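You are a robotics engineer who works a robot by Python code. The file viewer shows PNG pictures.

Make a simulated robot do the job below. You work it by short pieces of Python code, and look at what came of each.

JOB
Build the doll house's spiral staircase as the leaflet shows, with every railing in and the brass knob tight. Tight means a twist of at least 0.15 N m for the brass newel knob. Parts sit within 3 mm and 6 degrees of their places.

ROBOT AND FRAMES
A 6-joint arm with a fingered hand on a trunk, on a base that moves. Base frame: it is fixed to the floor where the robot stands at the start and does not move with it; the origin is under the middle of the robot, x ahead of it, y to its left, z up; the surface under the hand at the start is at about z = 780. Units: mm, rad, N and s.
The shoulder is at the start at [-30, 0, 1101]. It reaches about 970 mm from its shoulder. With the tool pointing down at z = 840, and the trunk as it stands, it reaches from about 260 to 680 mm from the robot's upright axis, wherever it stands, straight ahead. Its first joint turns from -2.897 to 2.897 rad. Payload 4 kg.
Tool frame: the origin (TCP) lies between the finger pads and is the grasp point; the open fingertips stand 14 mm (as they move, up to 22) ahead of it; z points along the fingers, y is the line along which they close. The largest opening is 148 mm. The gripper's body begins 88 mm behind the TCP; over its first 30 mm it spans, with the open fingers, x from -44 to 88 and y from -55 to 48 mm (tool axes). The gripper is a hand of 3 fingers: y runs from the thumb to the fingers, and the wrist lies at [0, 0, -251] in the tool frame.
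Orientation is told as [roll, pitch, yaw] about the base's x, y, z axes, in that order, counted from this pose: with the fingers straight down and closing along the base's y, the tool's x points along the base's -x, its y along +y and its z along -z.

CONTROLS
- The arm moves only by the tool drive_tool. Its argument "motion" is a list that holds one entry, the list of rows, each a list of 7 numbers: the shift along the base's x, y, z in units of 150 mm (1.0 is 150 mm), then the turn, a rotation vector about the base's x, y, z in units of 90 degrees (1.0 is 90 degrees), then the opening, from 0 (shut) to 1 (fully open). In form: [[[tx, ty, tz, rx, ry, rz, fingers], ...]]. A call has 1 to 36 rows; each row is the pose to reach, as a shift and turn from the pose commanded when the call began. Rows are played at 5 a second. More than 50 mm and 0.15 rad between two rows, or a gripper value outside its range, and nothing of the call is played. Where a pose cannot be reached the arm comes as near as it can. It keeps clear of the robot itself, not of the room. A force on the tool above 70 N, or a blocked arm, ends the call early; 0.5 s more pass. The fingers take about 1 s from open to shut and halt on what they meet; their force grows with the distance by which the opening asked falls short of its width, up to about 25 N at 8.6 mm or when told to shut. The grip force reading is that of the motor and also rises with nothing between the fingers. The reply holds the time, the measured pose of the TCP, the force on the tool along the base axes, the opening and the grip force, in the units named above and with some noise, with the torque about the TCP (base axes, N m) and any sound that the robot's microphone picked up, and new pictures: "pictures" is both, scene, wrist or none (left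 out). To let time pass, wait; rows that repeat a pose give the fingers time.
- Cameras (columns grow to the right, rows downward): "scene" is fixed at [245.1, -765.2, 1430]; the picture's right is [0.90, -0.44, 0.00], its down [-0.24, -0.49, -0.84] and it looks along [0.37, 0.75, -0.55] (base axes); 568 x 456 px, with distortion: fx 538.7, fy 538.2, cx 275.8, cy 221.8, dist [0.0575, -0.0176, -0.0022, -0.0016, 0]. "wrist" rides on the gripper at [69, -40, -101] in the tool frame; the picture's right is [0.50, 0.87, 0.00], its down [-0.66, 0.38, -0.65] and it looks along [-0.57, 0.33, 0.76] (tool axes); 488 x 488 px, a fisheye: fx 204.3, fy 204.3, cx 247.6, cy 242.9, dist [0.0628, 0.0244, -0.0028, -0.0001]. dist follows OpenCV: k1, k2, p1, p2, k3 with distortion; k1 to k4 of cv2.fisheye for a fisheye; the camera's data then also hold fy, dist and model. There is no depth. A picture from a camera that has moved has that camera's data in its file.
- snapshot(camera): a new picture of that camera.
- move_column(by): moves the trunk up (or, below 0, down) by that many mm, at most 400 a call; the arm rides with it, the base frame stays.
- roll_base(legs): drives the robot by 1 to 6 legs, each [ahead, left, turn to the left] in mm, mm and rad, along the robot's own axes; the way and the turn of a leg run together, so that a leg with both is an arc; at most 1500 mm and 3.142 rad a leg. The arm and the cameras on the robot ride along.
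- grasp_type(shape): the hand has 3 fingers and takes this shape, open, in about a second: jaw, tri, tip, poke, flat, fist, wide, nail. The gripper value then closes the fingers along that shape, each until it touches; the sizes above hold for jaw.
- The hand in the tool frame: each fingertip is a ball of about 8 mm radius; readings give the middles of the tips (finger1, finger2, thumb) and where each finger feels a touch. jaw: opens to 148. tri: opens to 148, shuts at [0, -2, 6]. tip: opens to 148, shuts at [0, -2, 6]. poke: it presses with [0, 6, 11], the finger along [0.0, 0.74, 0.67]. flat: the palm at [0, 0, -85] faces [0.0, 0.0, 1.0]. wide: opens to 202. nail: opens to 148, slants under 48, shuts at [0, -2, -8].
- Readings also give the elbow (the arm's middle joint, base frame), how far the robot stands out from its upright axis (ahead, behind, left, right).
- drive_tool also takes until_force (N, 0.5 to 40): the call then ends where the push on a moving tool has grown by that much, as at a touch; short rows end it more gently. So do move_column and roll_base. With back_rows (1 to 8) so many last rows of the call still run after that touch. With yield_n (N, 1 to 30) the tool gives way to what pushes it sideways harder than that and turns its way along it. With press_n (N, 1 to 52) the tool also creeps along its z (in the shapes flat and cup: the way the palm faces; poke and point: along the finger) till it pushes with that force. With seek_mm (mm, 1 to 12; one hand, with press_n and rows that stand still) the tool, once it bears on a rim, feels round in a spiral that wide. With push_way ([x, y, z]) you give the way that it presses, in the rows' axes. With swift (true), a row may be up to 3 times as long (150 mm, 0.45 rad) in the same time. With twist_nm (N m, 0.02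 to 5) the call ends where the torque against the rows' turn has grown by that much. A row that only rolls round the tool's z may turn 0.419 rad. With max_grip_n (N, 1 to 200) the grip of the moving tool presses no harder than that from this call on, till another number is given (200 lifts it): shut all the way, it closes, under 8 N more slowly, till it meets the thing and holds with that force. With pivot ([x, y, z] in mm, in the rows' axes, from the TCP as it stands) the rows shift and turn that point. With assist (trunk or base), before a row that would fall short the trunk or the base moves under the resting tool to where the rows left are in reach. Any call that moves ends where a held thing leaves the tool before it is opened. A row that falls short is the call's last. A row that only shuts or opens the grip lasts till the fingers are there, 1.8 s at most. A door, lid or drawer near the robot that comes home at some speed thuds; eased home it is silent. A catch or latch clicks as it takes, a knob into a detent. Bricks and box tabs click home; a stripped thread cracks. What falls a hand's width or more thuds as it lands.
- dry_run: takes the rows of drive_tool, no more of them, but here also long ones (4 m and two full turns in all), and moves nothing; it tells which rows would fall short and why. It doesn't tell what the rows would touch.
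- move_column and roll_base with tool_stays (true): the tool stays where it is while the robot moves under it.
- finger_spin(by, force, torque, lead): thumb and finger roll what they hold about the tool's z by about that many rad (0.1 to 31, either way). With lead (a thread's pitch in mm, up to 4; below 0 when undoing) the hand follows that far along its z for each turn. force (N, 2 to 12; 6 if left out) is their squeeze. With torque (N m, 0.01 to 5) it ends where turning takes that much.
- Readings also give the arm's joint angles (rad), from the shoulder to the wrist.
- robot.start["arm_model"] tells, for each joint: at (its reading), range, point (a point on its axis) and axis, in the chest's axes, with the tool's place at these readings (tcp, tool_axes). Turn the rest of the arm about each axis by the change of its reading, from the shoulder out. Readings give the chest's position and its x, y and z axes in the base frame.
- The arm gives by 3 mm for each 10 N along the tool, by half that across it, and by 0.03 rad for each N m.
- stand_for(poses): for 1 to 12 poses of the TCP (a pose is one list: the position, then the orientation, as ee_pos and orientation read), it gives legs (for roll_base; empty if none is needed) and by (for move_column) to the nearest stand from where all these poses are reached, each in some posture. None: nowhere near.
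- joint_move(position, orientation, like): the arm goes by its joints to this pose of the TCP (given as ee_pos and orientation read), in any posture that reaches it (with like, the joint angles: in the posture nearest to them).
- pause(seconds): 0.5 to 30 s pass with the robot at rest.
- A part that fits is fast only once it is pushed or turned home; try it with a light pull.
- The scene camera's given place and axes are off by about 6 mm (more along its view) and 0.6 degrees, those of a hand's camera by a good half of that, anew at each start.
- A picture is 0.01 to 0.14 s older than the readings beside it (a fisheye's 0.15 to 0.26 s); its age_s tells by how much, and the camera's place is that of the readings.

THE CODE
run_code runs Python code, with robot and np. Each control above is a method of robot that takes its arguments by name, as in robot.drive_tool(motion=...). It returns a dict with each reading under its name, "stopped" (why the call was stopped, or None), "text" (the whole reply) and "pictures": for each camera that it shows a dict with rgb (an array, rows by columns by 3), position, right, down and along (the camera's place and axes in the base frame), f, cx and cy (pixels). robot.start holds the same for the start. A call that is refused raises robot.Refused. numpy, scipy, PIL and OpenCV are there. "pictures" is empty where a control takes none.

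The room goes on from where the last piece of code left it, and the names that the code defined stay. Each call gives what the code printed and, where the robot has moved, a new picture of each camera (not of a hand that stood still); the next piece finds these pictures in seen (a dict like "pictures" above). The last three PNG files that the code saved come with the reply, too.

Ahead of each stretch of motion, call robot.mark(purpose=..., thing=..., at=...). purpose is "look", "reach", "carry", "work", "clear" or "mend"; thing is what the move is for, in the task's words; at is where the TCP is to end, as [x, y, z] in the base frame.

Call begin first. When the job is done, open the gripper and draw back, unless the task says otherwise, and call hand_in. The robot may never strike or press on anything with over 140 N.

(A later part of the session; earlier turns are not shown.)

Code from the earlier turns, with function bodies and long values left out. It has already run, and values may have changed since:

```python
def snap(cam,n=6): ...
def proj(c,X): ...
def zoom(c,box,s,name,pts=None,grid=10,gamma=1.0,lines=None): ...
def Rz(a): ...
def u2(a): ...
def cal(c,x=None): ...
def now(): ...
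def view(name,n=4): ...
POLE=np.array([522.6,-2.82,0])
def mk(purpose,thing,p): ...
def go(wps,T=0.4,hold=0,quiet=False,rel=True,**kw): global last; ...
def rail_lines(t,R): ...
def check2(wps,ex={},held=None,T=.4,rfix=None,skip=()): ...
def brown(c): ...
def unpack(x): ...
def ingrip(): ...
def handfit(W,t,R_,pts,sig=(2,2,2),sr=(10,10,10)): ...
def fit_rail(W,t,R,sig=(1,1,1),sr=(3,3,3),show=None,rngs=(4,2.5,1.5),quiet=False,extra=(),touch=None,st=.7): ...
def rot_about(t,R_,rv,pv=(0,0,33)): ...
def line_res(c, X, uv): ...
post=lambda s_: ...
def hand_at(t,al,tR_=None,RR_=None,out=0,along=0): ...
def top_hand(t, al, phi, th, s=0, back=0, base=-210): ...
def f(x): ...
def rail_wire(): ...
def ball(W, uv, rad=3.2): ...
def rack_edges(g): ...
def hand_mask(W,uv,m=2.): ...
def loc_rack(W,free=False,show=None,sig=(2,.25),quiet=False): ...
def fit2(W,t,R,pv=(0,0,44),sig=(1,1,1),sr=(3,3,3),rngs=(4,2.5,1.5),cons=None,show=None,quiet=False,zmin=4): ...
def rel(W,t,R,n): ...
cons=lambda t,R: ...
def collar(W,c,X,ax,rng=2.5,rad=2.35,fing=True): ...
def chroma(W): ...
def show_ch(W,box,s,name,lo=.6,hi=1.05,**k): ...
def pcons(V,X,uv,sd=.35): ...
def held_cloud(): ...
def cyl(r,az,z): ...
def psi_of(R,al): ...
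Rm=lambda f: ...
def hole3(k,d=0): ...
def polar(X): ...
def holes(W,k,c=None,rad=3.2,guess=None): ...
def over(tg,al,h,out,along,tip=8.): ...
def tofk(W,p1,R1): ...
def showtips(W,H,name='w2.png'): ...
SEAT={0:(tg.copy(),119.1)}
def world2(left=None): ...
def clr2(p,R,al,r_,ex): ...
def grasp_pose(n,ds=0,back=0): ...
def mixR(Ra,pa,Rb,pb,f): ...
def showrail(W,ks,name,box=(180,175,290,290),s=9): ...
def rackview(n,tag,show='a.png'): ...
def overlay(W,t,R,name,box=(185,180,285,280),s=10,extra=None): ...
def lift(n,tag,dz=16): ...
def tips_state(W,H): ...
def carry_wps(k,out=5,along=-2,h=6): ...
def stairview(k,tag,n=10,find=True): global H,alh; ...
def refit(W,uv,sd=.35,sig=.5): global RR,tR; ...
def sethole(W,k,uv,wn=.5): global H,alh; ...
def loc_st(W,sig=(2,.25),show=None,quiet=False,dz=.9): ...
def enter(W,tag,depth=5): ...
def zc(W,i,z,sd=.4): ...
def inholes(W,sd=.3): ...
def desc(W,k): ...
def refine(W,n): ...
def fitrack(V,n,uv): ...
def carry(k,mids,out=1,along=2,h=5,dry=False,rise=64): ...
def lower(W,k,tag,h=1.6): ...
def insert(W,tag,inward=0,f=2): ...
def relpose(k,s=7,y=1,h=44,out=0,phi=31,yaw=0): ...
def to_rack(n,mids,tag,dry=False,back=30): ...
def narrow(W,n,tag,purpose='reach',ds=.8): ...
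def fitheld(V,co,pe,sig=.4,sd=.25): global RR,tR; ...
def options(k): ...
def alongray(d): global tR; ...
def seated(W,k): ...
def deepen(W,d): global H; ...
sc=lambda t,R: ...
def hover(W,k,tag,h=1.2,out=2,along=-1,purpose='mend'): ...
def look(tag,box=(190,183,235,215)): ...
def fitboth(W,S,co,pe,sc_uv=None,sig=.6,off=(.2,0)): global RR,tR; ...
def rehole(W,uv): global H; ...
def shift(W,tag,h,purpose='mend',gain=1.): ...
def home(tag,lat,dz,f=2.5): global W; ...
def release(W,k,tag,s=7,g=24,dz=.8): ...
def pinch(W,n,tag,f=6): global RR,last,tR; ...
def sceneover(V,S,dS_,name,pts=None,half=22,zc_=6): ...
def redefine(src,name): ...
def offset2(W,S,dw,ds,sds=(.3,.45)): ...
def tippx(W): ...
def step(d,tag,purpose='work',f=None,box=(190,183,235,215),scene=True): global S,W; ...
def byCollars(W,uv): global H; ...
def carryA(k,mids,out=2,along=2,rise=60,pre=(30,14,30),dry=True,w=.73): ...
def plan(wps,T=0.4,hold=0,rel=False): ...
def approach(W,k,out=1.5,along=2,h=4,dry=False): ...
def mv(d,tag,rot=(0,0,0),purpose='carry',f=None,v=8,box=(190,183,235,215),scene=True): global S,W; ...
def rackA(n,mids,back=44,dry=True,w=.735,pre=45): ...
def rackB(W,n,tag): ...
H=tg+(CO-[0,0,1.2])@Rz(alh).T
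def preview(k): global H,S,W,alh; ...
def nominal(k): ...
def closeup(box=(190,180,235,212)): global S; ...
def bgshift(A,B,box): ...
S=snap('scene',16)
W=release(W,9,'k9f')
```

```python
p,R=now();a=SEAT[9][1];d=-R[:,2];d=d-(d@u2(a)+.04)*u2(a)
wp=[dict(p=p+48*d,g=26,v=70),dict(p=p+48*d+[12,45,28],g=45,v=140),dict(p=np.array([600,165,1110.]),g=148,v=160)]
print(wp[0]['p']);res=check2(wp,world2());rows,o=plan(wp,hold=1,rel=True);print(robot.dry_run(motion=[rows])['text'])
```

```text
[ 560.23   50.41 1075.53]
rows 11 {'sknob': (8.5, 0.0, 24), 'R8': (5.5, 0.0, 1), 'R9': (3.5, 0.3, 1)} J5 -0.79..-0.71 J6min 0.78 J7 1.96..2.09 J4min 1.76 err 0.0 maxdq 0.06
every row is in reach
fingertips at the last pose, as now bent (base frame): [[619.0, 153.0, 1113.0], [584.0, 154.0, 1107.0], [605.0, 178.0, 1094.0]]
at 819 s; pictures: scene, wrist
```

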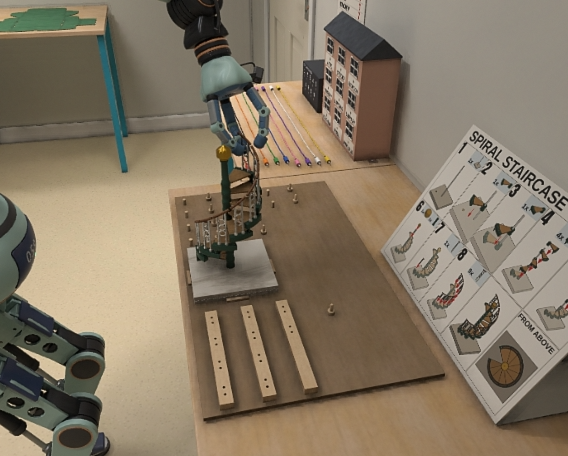

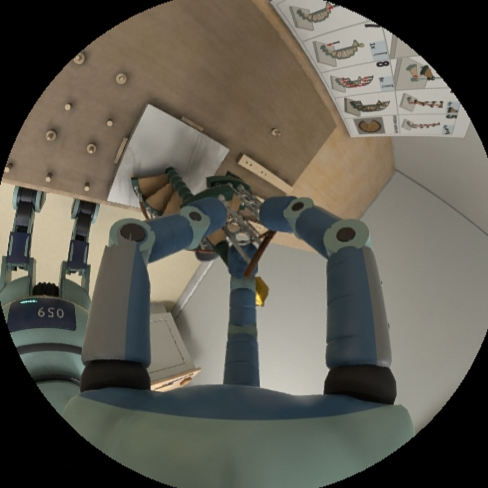

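```python
wp[-1]['p']=np.array([600,185,1120.]);res=check2(wp,world2());mk('clear','railing',wp[-1]['p']);go(wp,hold=2)
W=view('final',12);loc_st(W);S=snap('scene',24)
c=W['cw'];uv=proj(c,np.array([POLE+[0,0,z] for z in(808,1060)]));print(uv)
m=uv.mean(0);box=(m[0]-85,m[1]-85,m[0]+85,m[1]+85)
zoom(W,box,6,'a.png',gamma=.7)
L=[l for j in range(10) for l in rail_lines(SEAT[j][0],Rz(SEAT[j][1]))]
zoom(S,(180,135,290,305),6,'b.png',gamma=.7)
zoom(S,(188,135,272,275),7.5,'c.png',gamma=.7,lines=[proj(cal(S),l) for l in L])
```

```text
rows 11 {'sknob': (8.5, 0.0, 24), 'R8': (5.5, 0.0, 1), 'R9': (3.5, 0.3, 1)} J5 -0.79..-0.70 J6min 0.78 J7 1.96..2.10 J4min 1.73 err 0.0 maxdq 0.06
t:821.9 | force:[1.1, -0.1, 0.7] | torque:[-0.02, 0.01, -0.02] | grip_width:147.5 | gripper_force:0.0 | fingertips:[[71.2, 40.8, 6.1], [-69.2, 41.1, 5.9], [0.3, -82.8, 7.0]] | joint angles:[-0.394, 0.148, 0.0, 1.738, -0.698, 1.175, 2.101] {'mean force': [0.1, 0.01, 0.04], "joints allow a turn about the tool's z of": [0.873, -5.061]}
  at [ 598.05  184.25 1120.96] psi -184.8 miss [-1.95 -0.75  0.96] fk-cmd [-1.84 -0.11  1.04] rows 13
  stair fix: tcp [ 600.91  184.67 1121.94] minus fk [2.86 0.42 0.98] rot [-0.26 -0.13  0.05] n [18 36 36 18] rms 0.11
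[[221.   175.37]
 [293.46 245.94]]
at 822 s; pictures: scene, wrist, a.png, b.png, c.png
```

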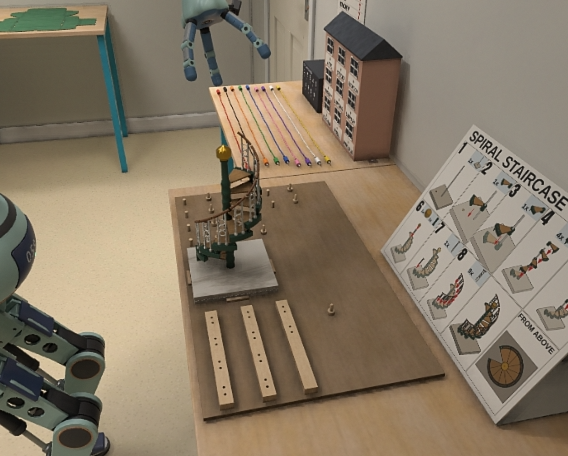

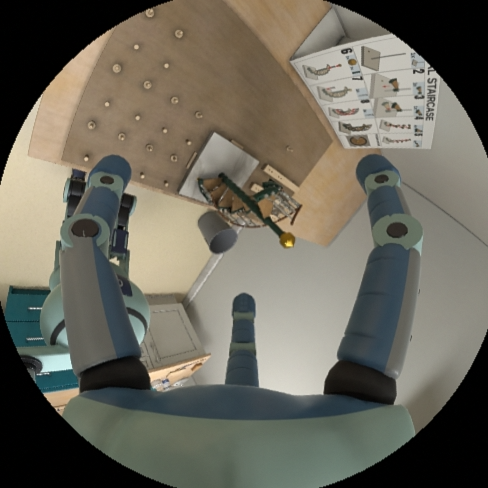

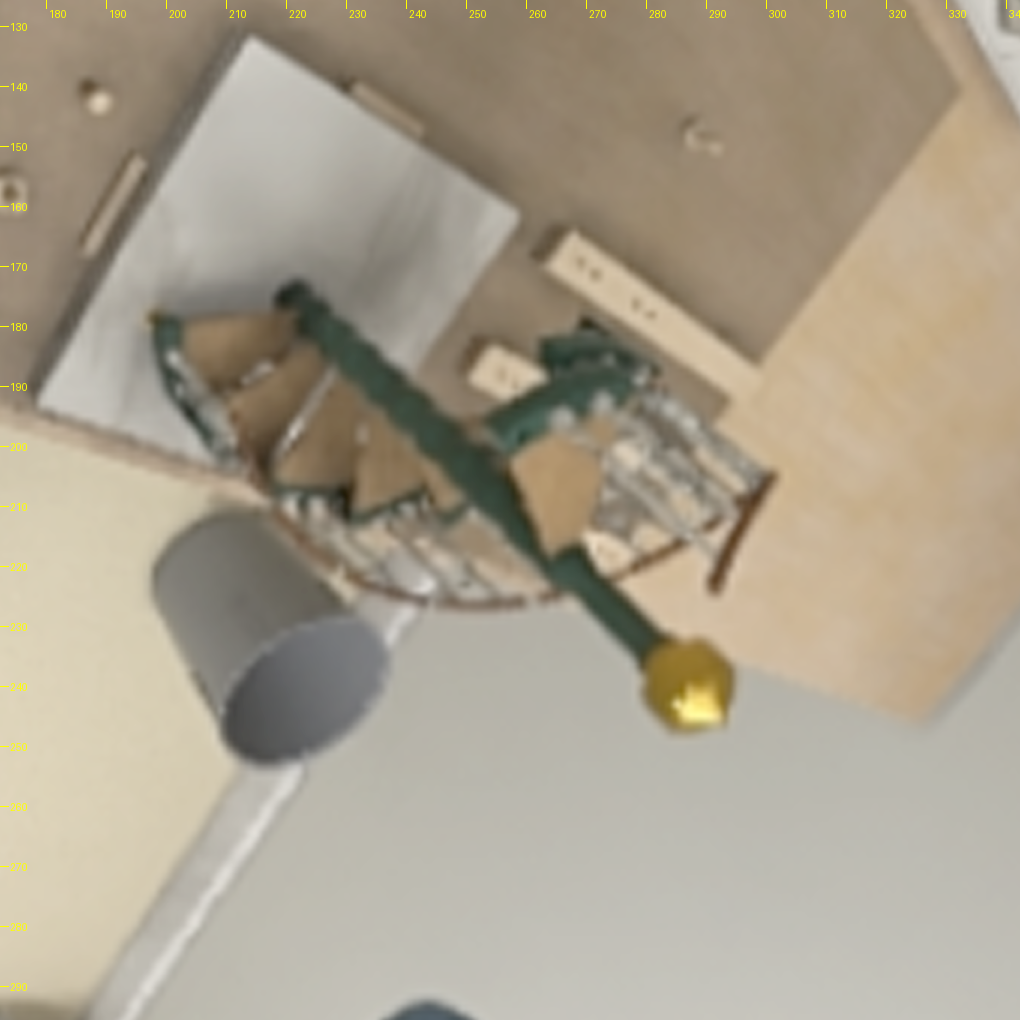

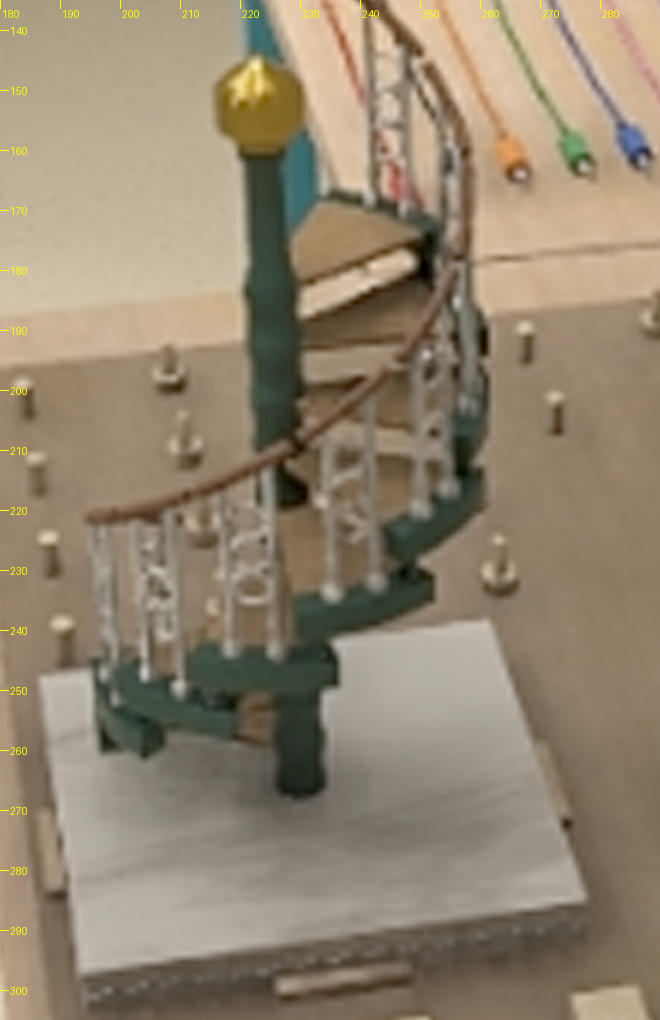

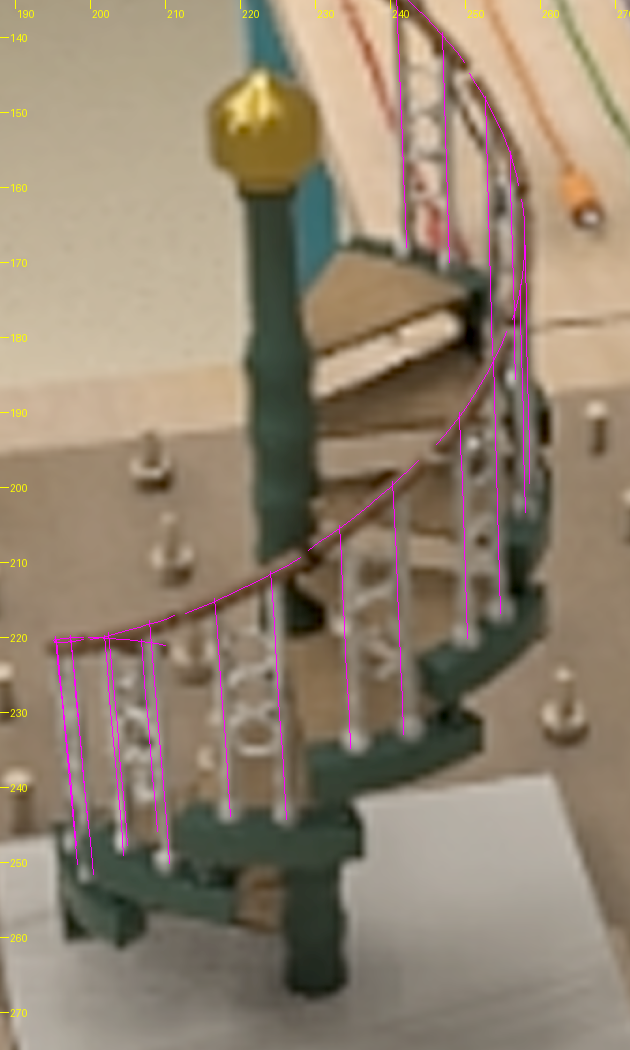

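```python
zoom(W,(190,165,310,255),8.5,'a.png',gamma=.7,lines=[proj(c,l) for l in L])
zoom(S,(375,115,568,430),3.3,'b.png',gamma=.9,grid=0)
im=zoom(W,(285,20,445,170),6.5,None,gamma=1,grid=0);im.rotate(90,expand=True).save('c.png')
```

```text
at 822 s; pictures: a.png, b.png, c.png
```

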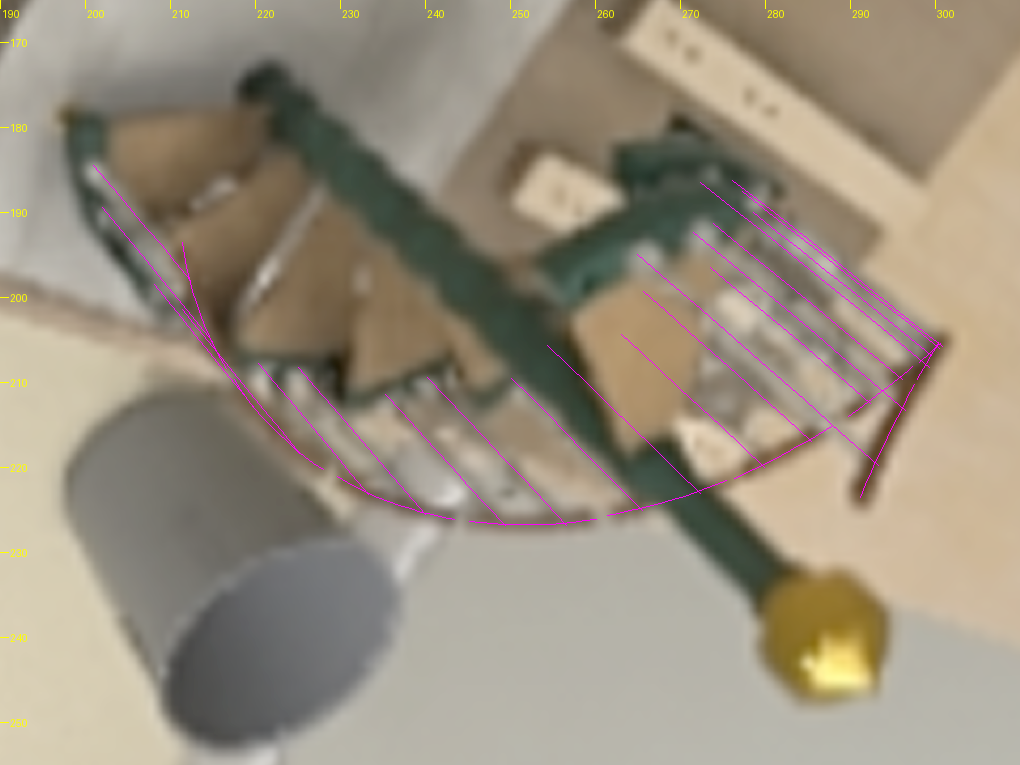

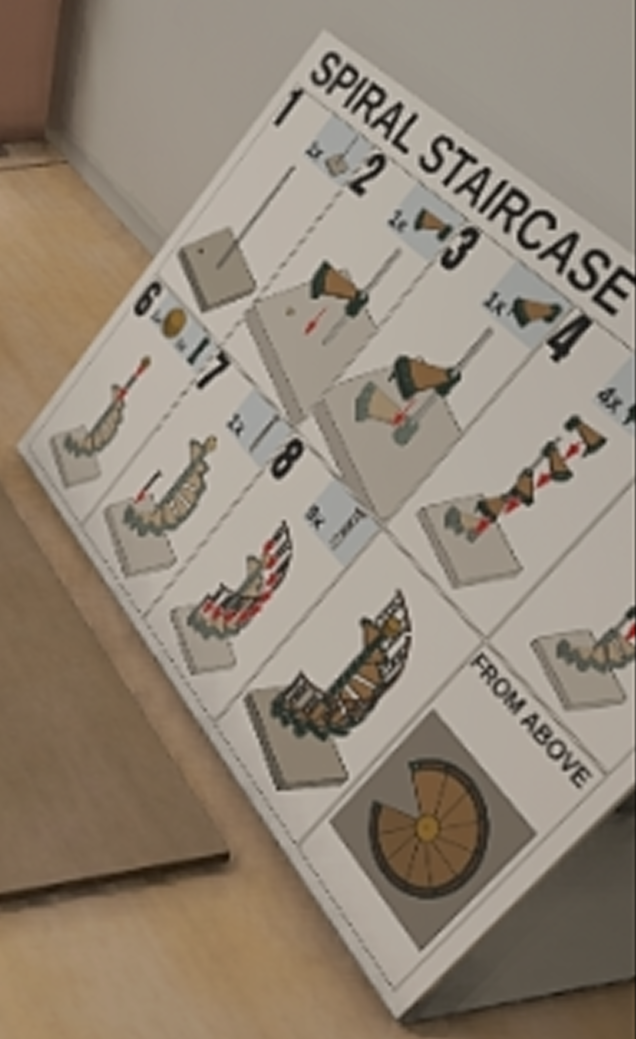

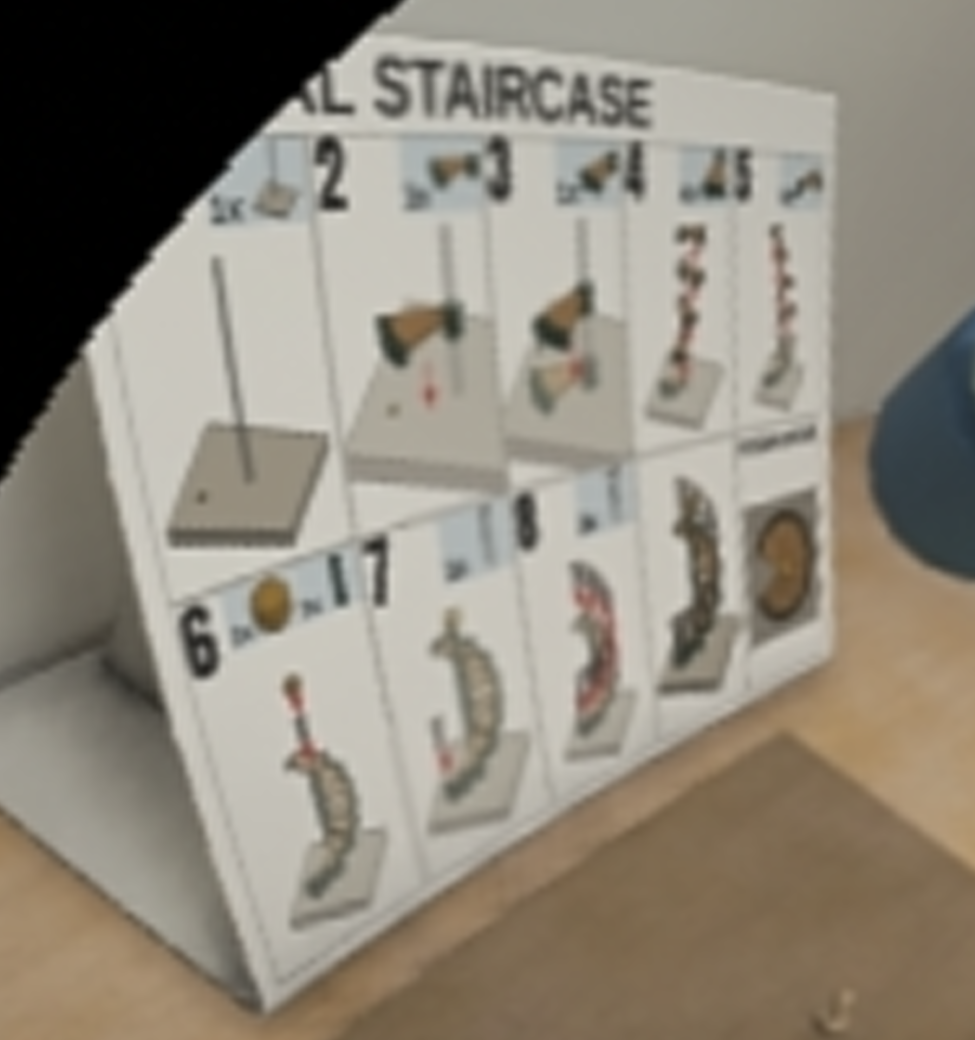

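Request:
hand_in()

```text
Handed in.
```

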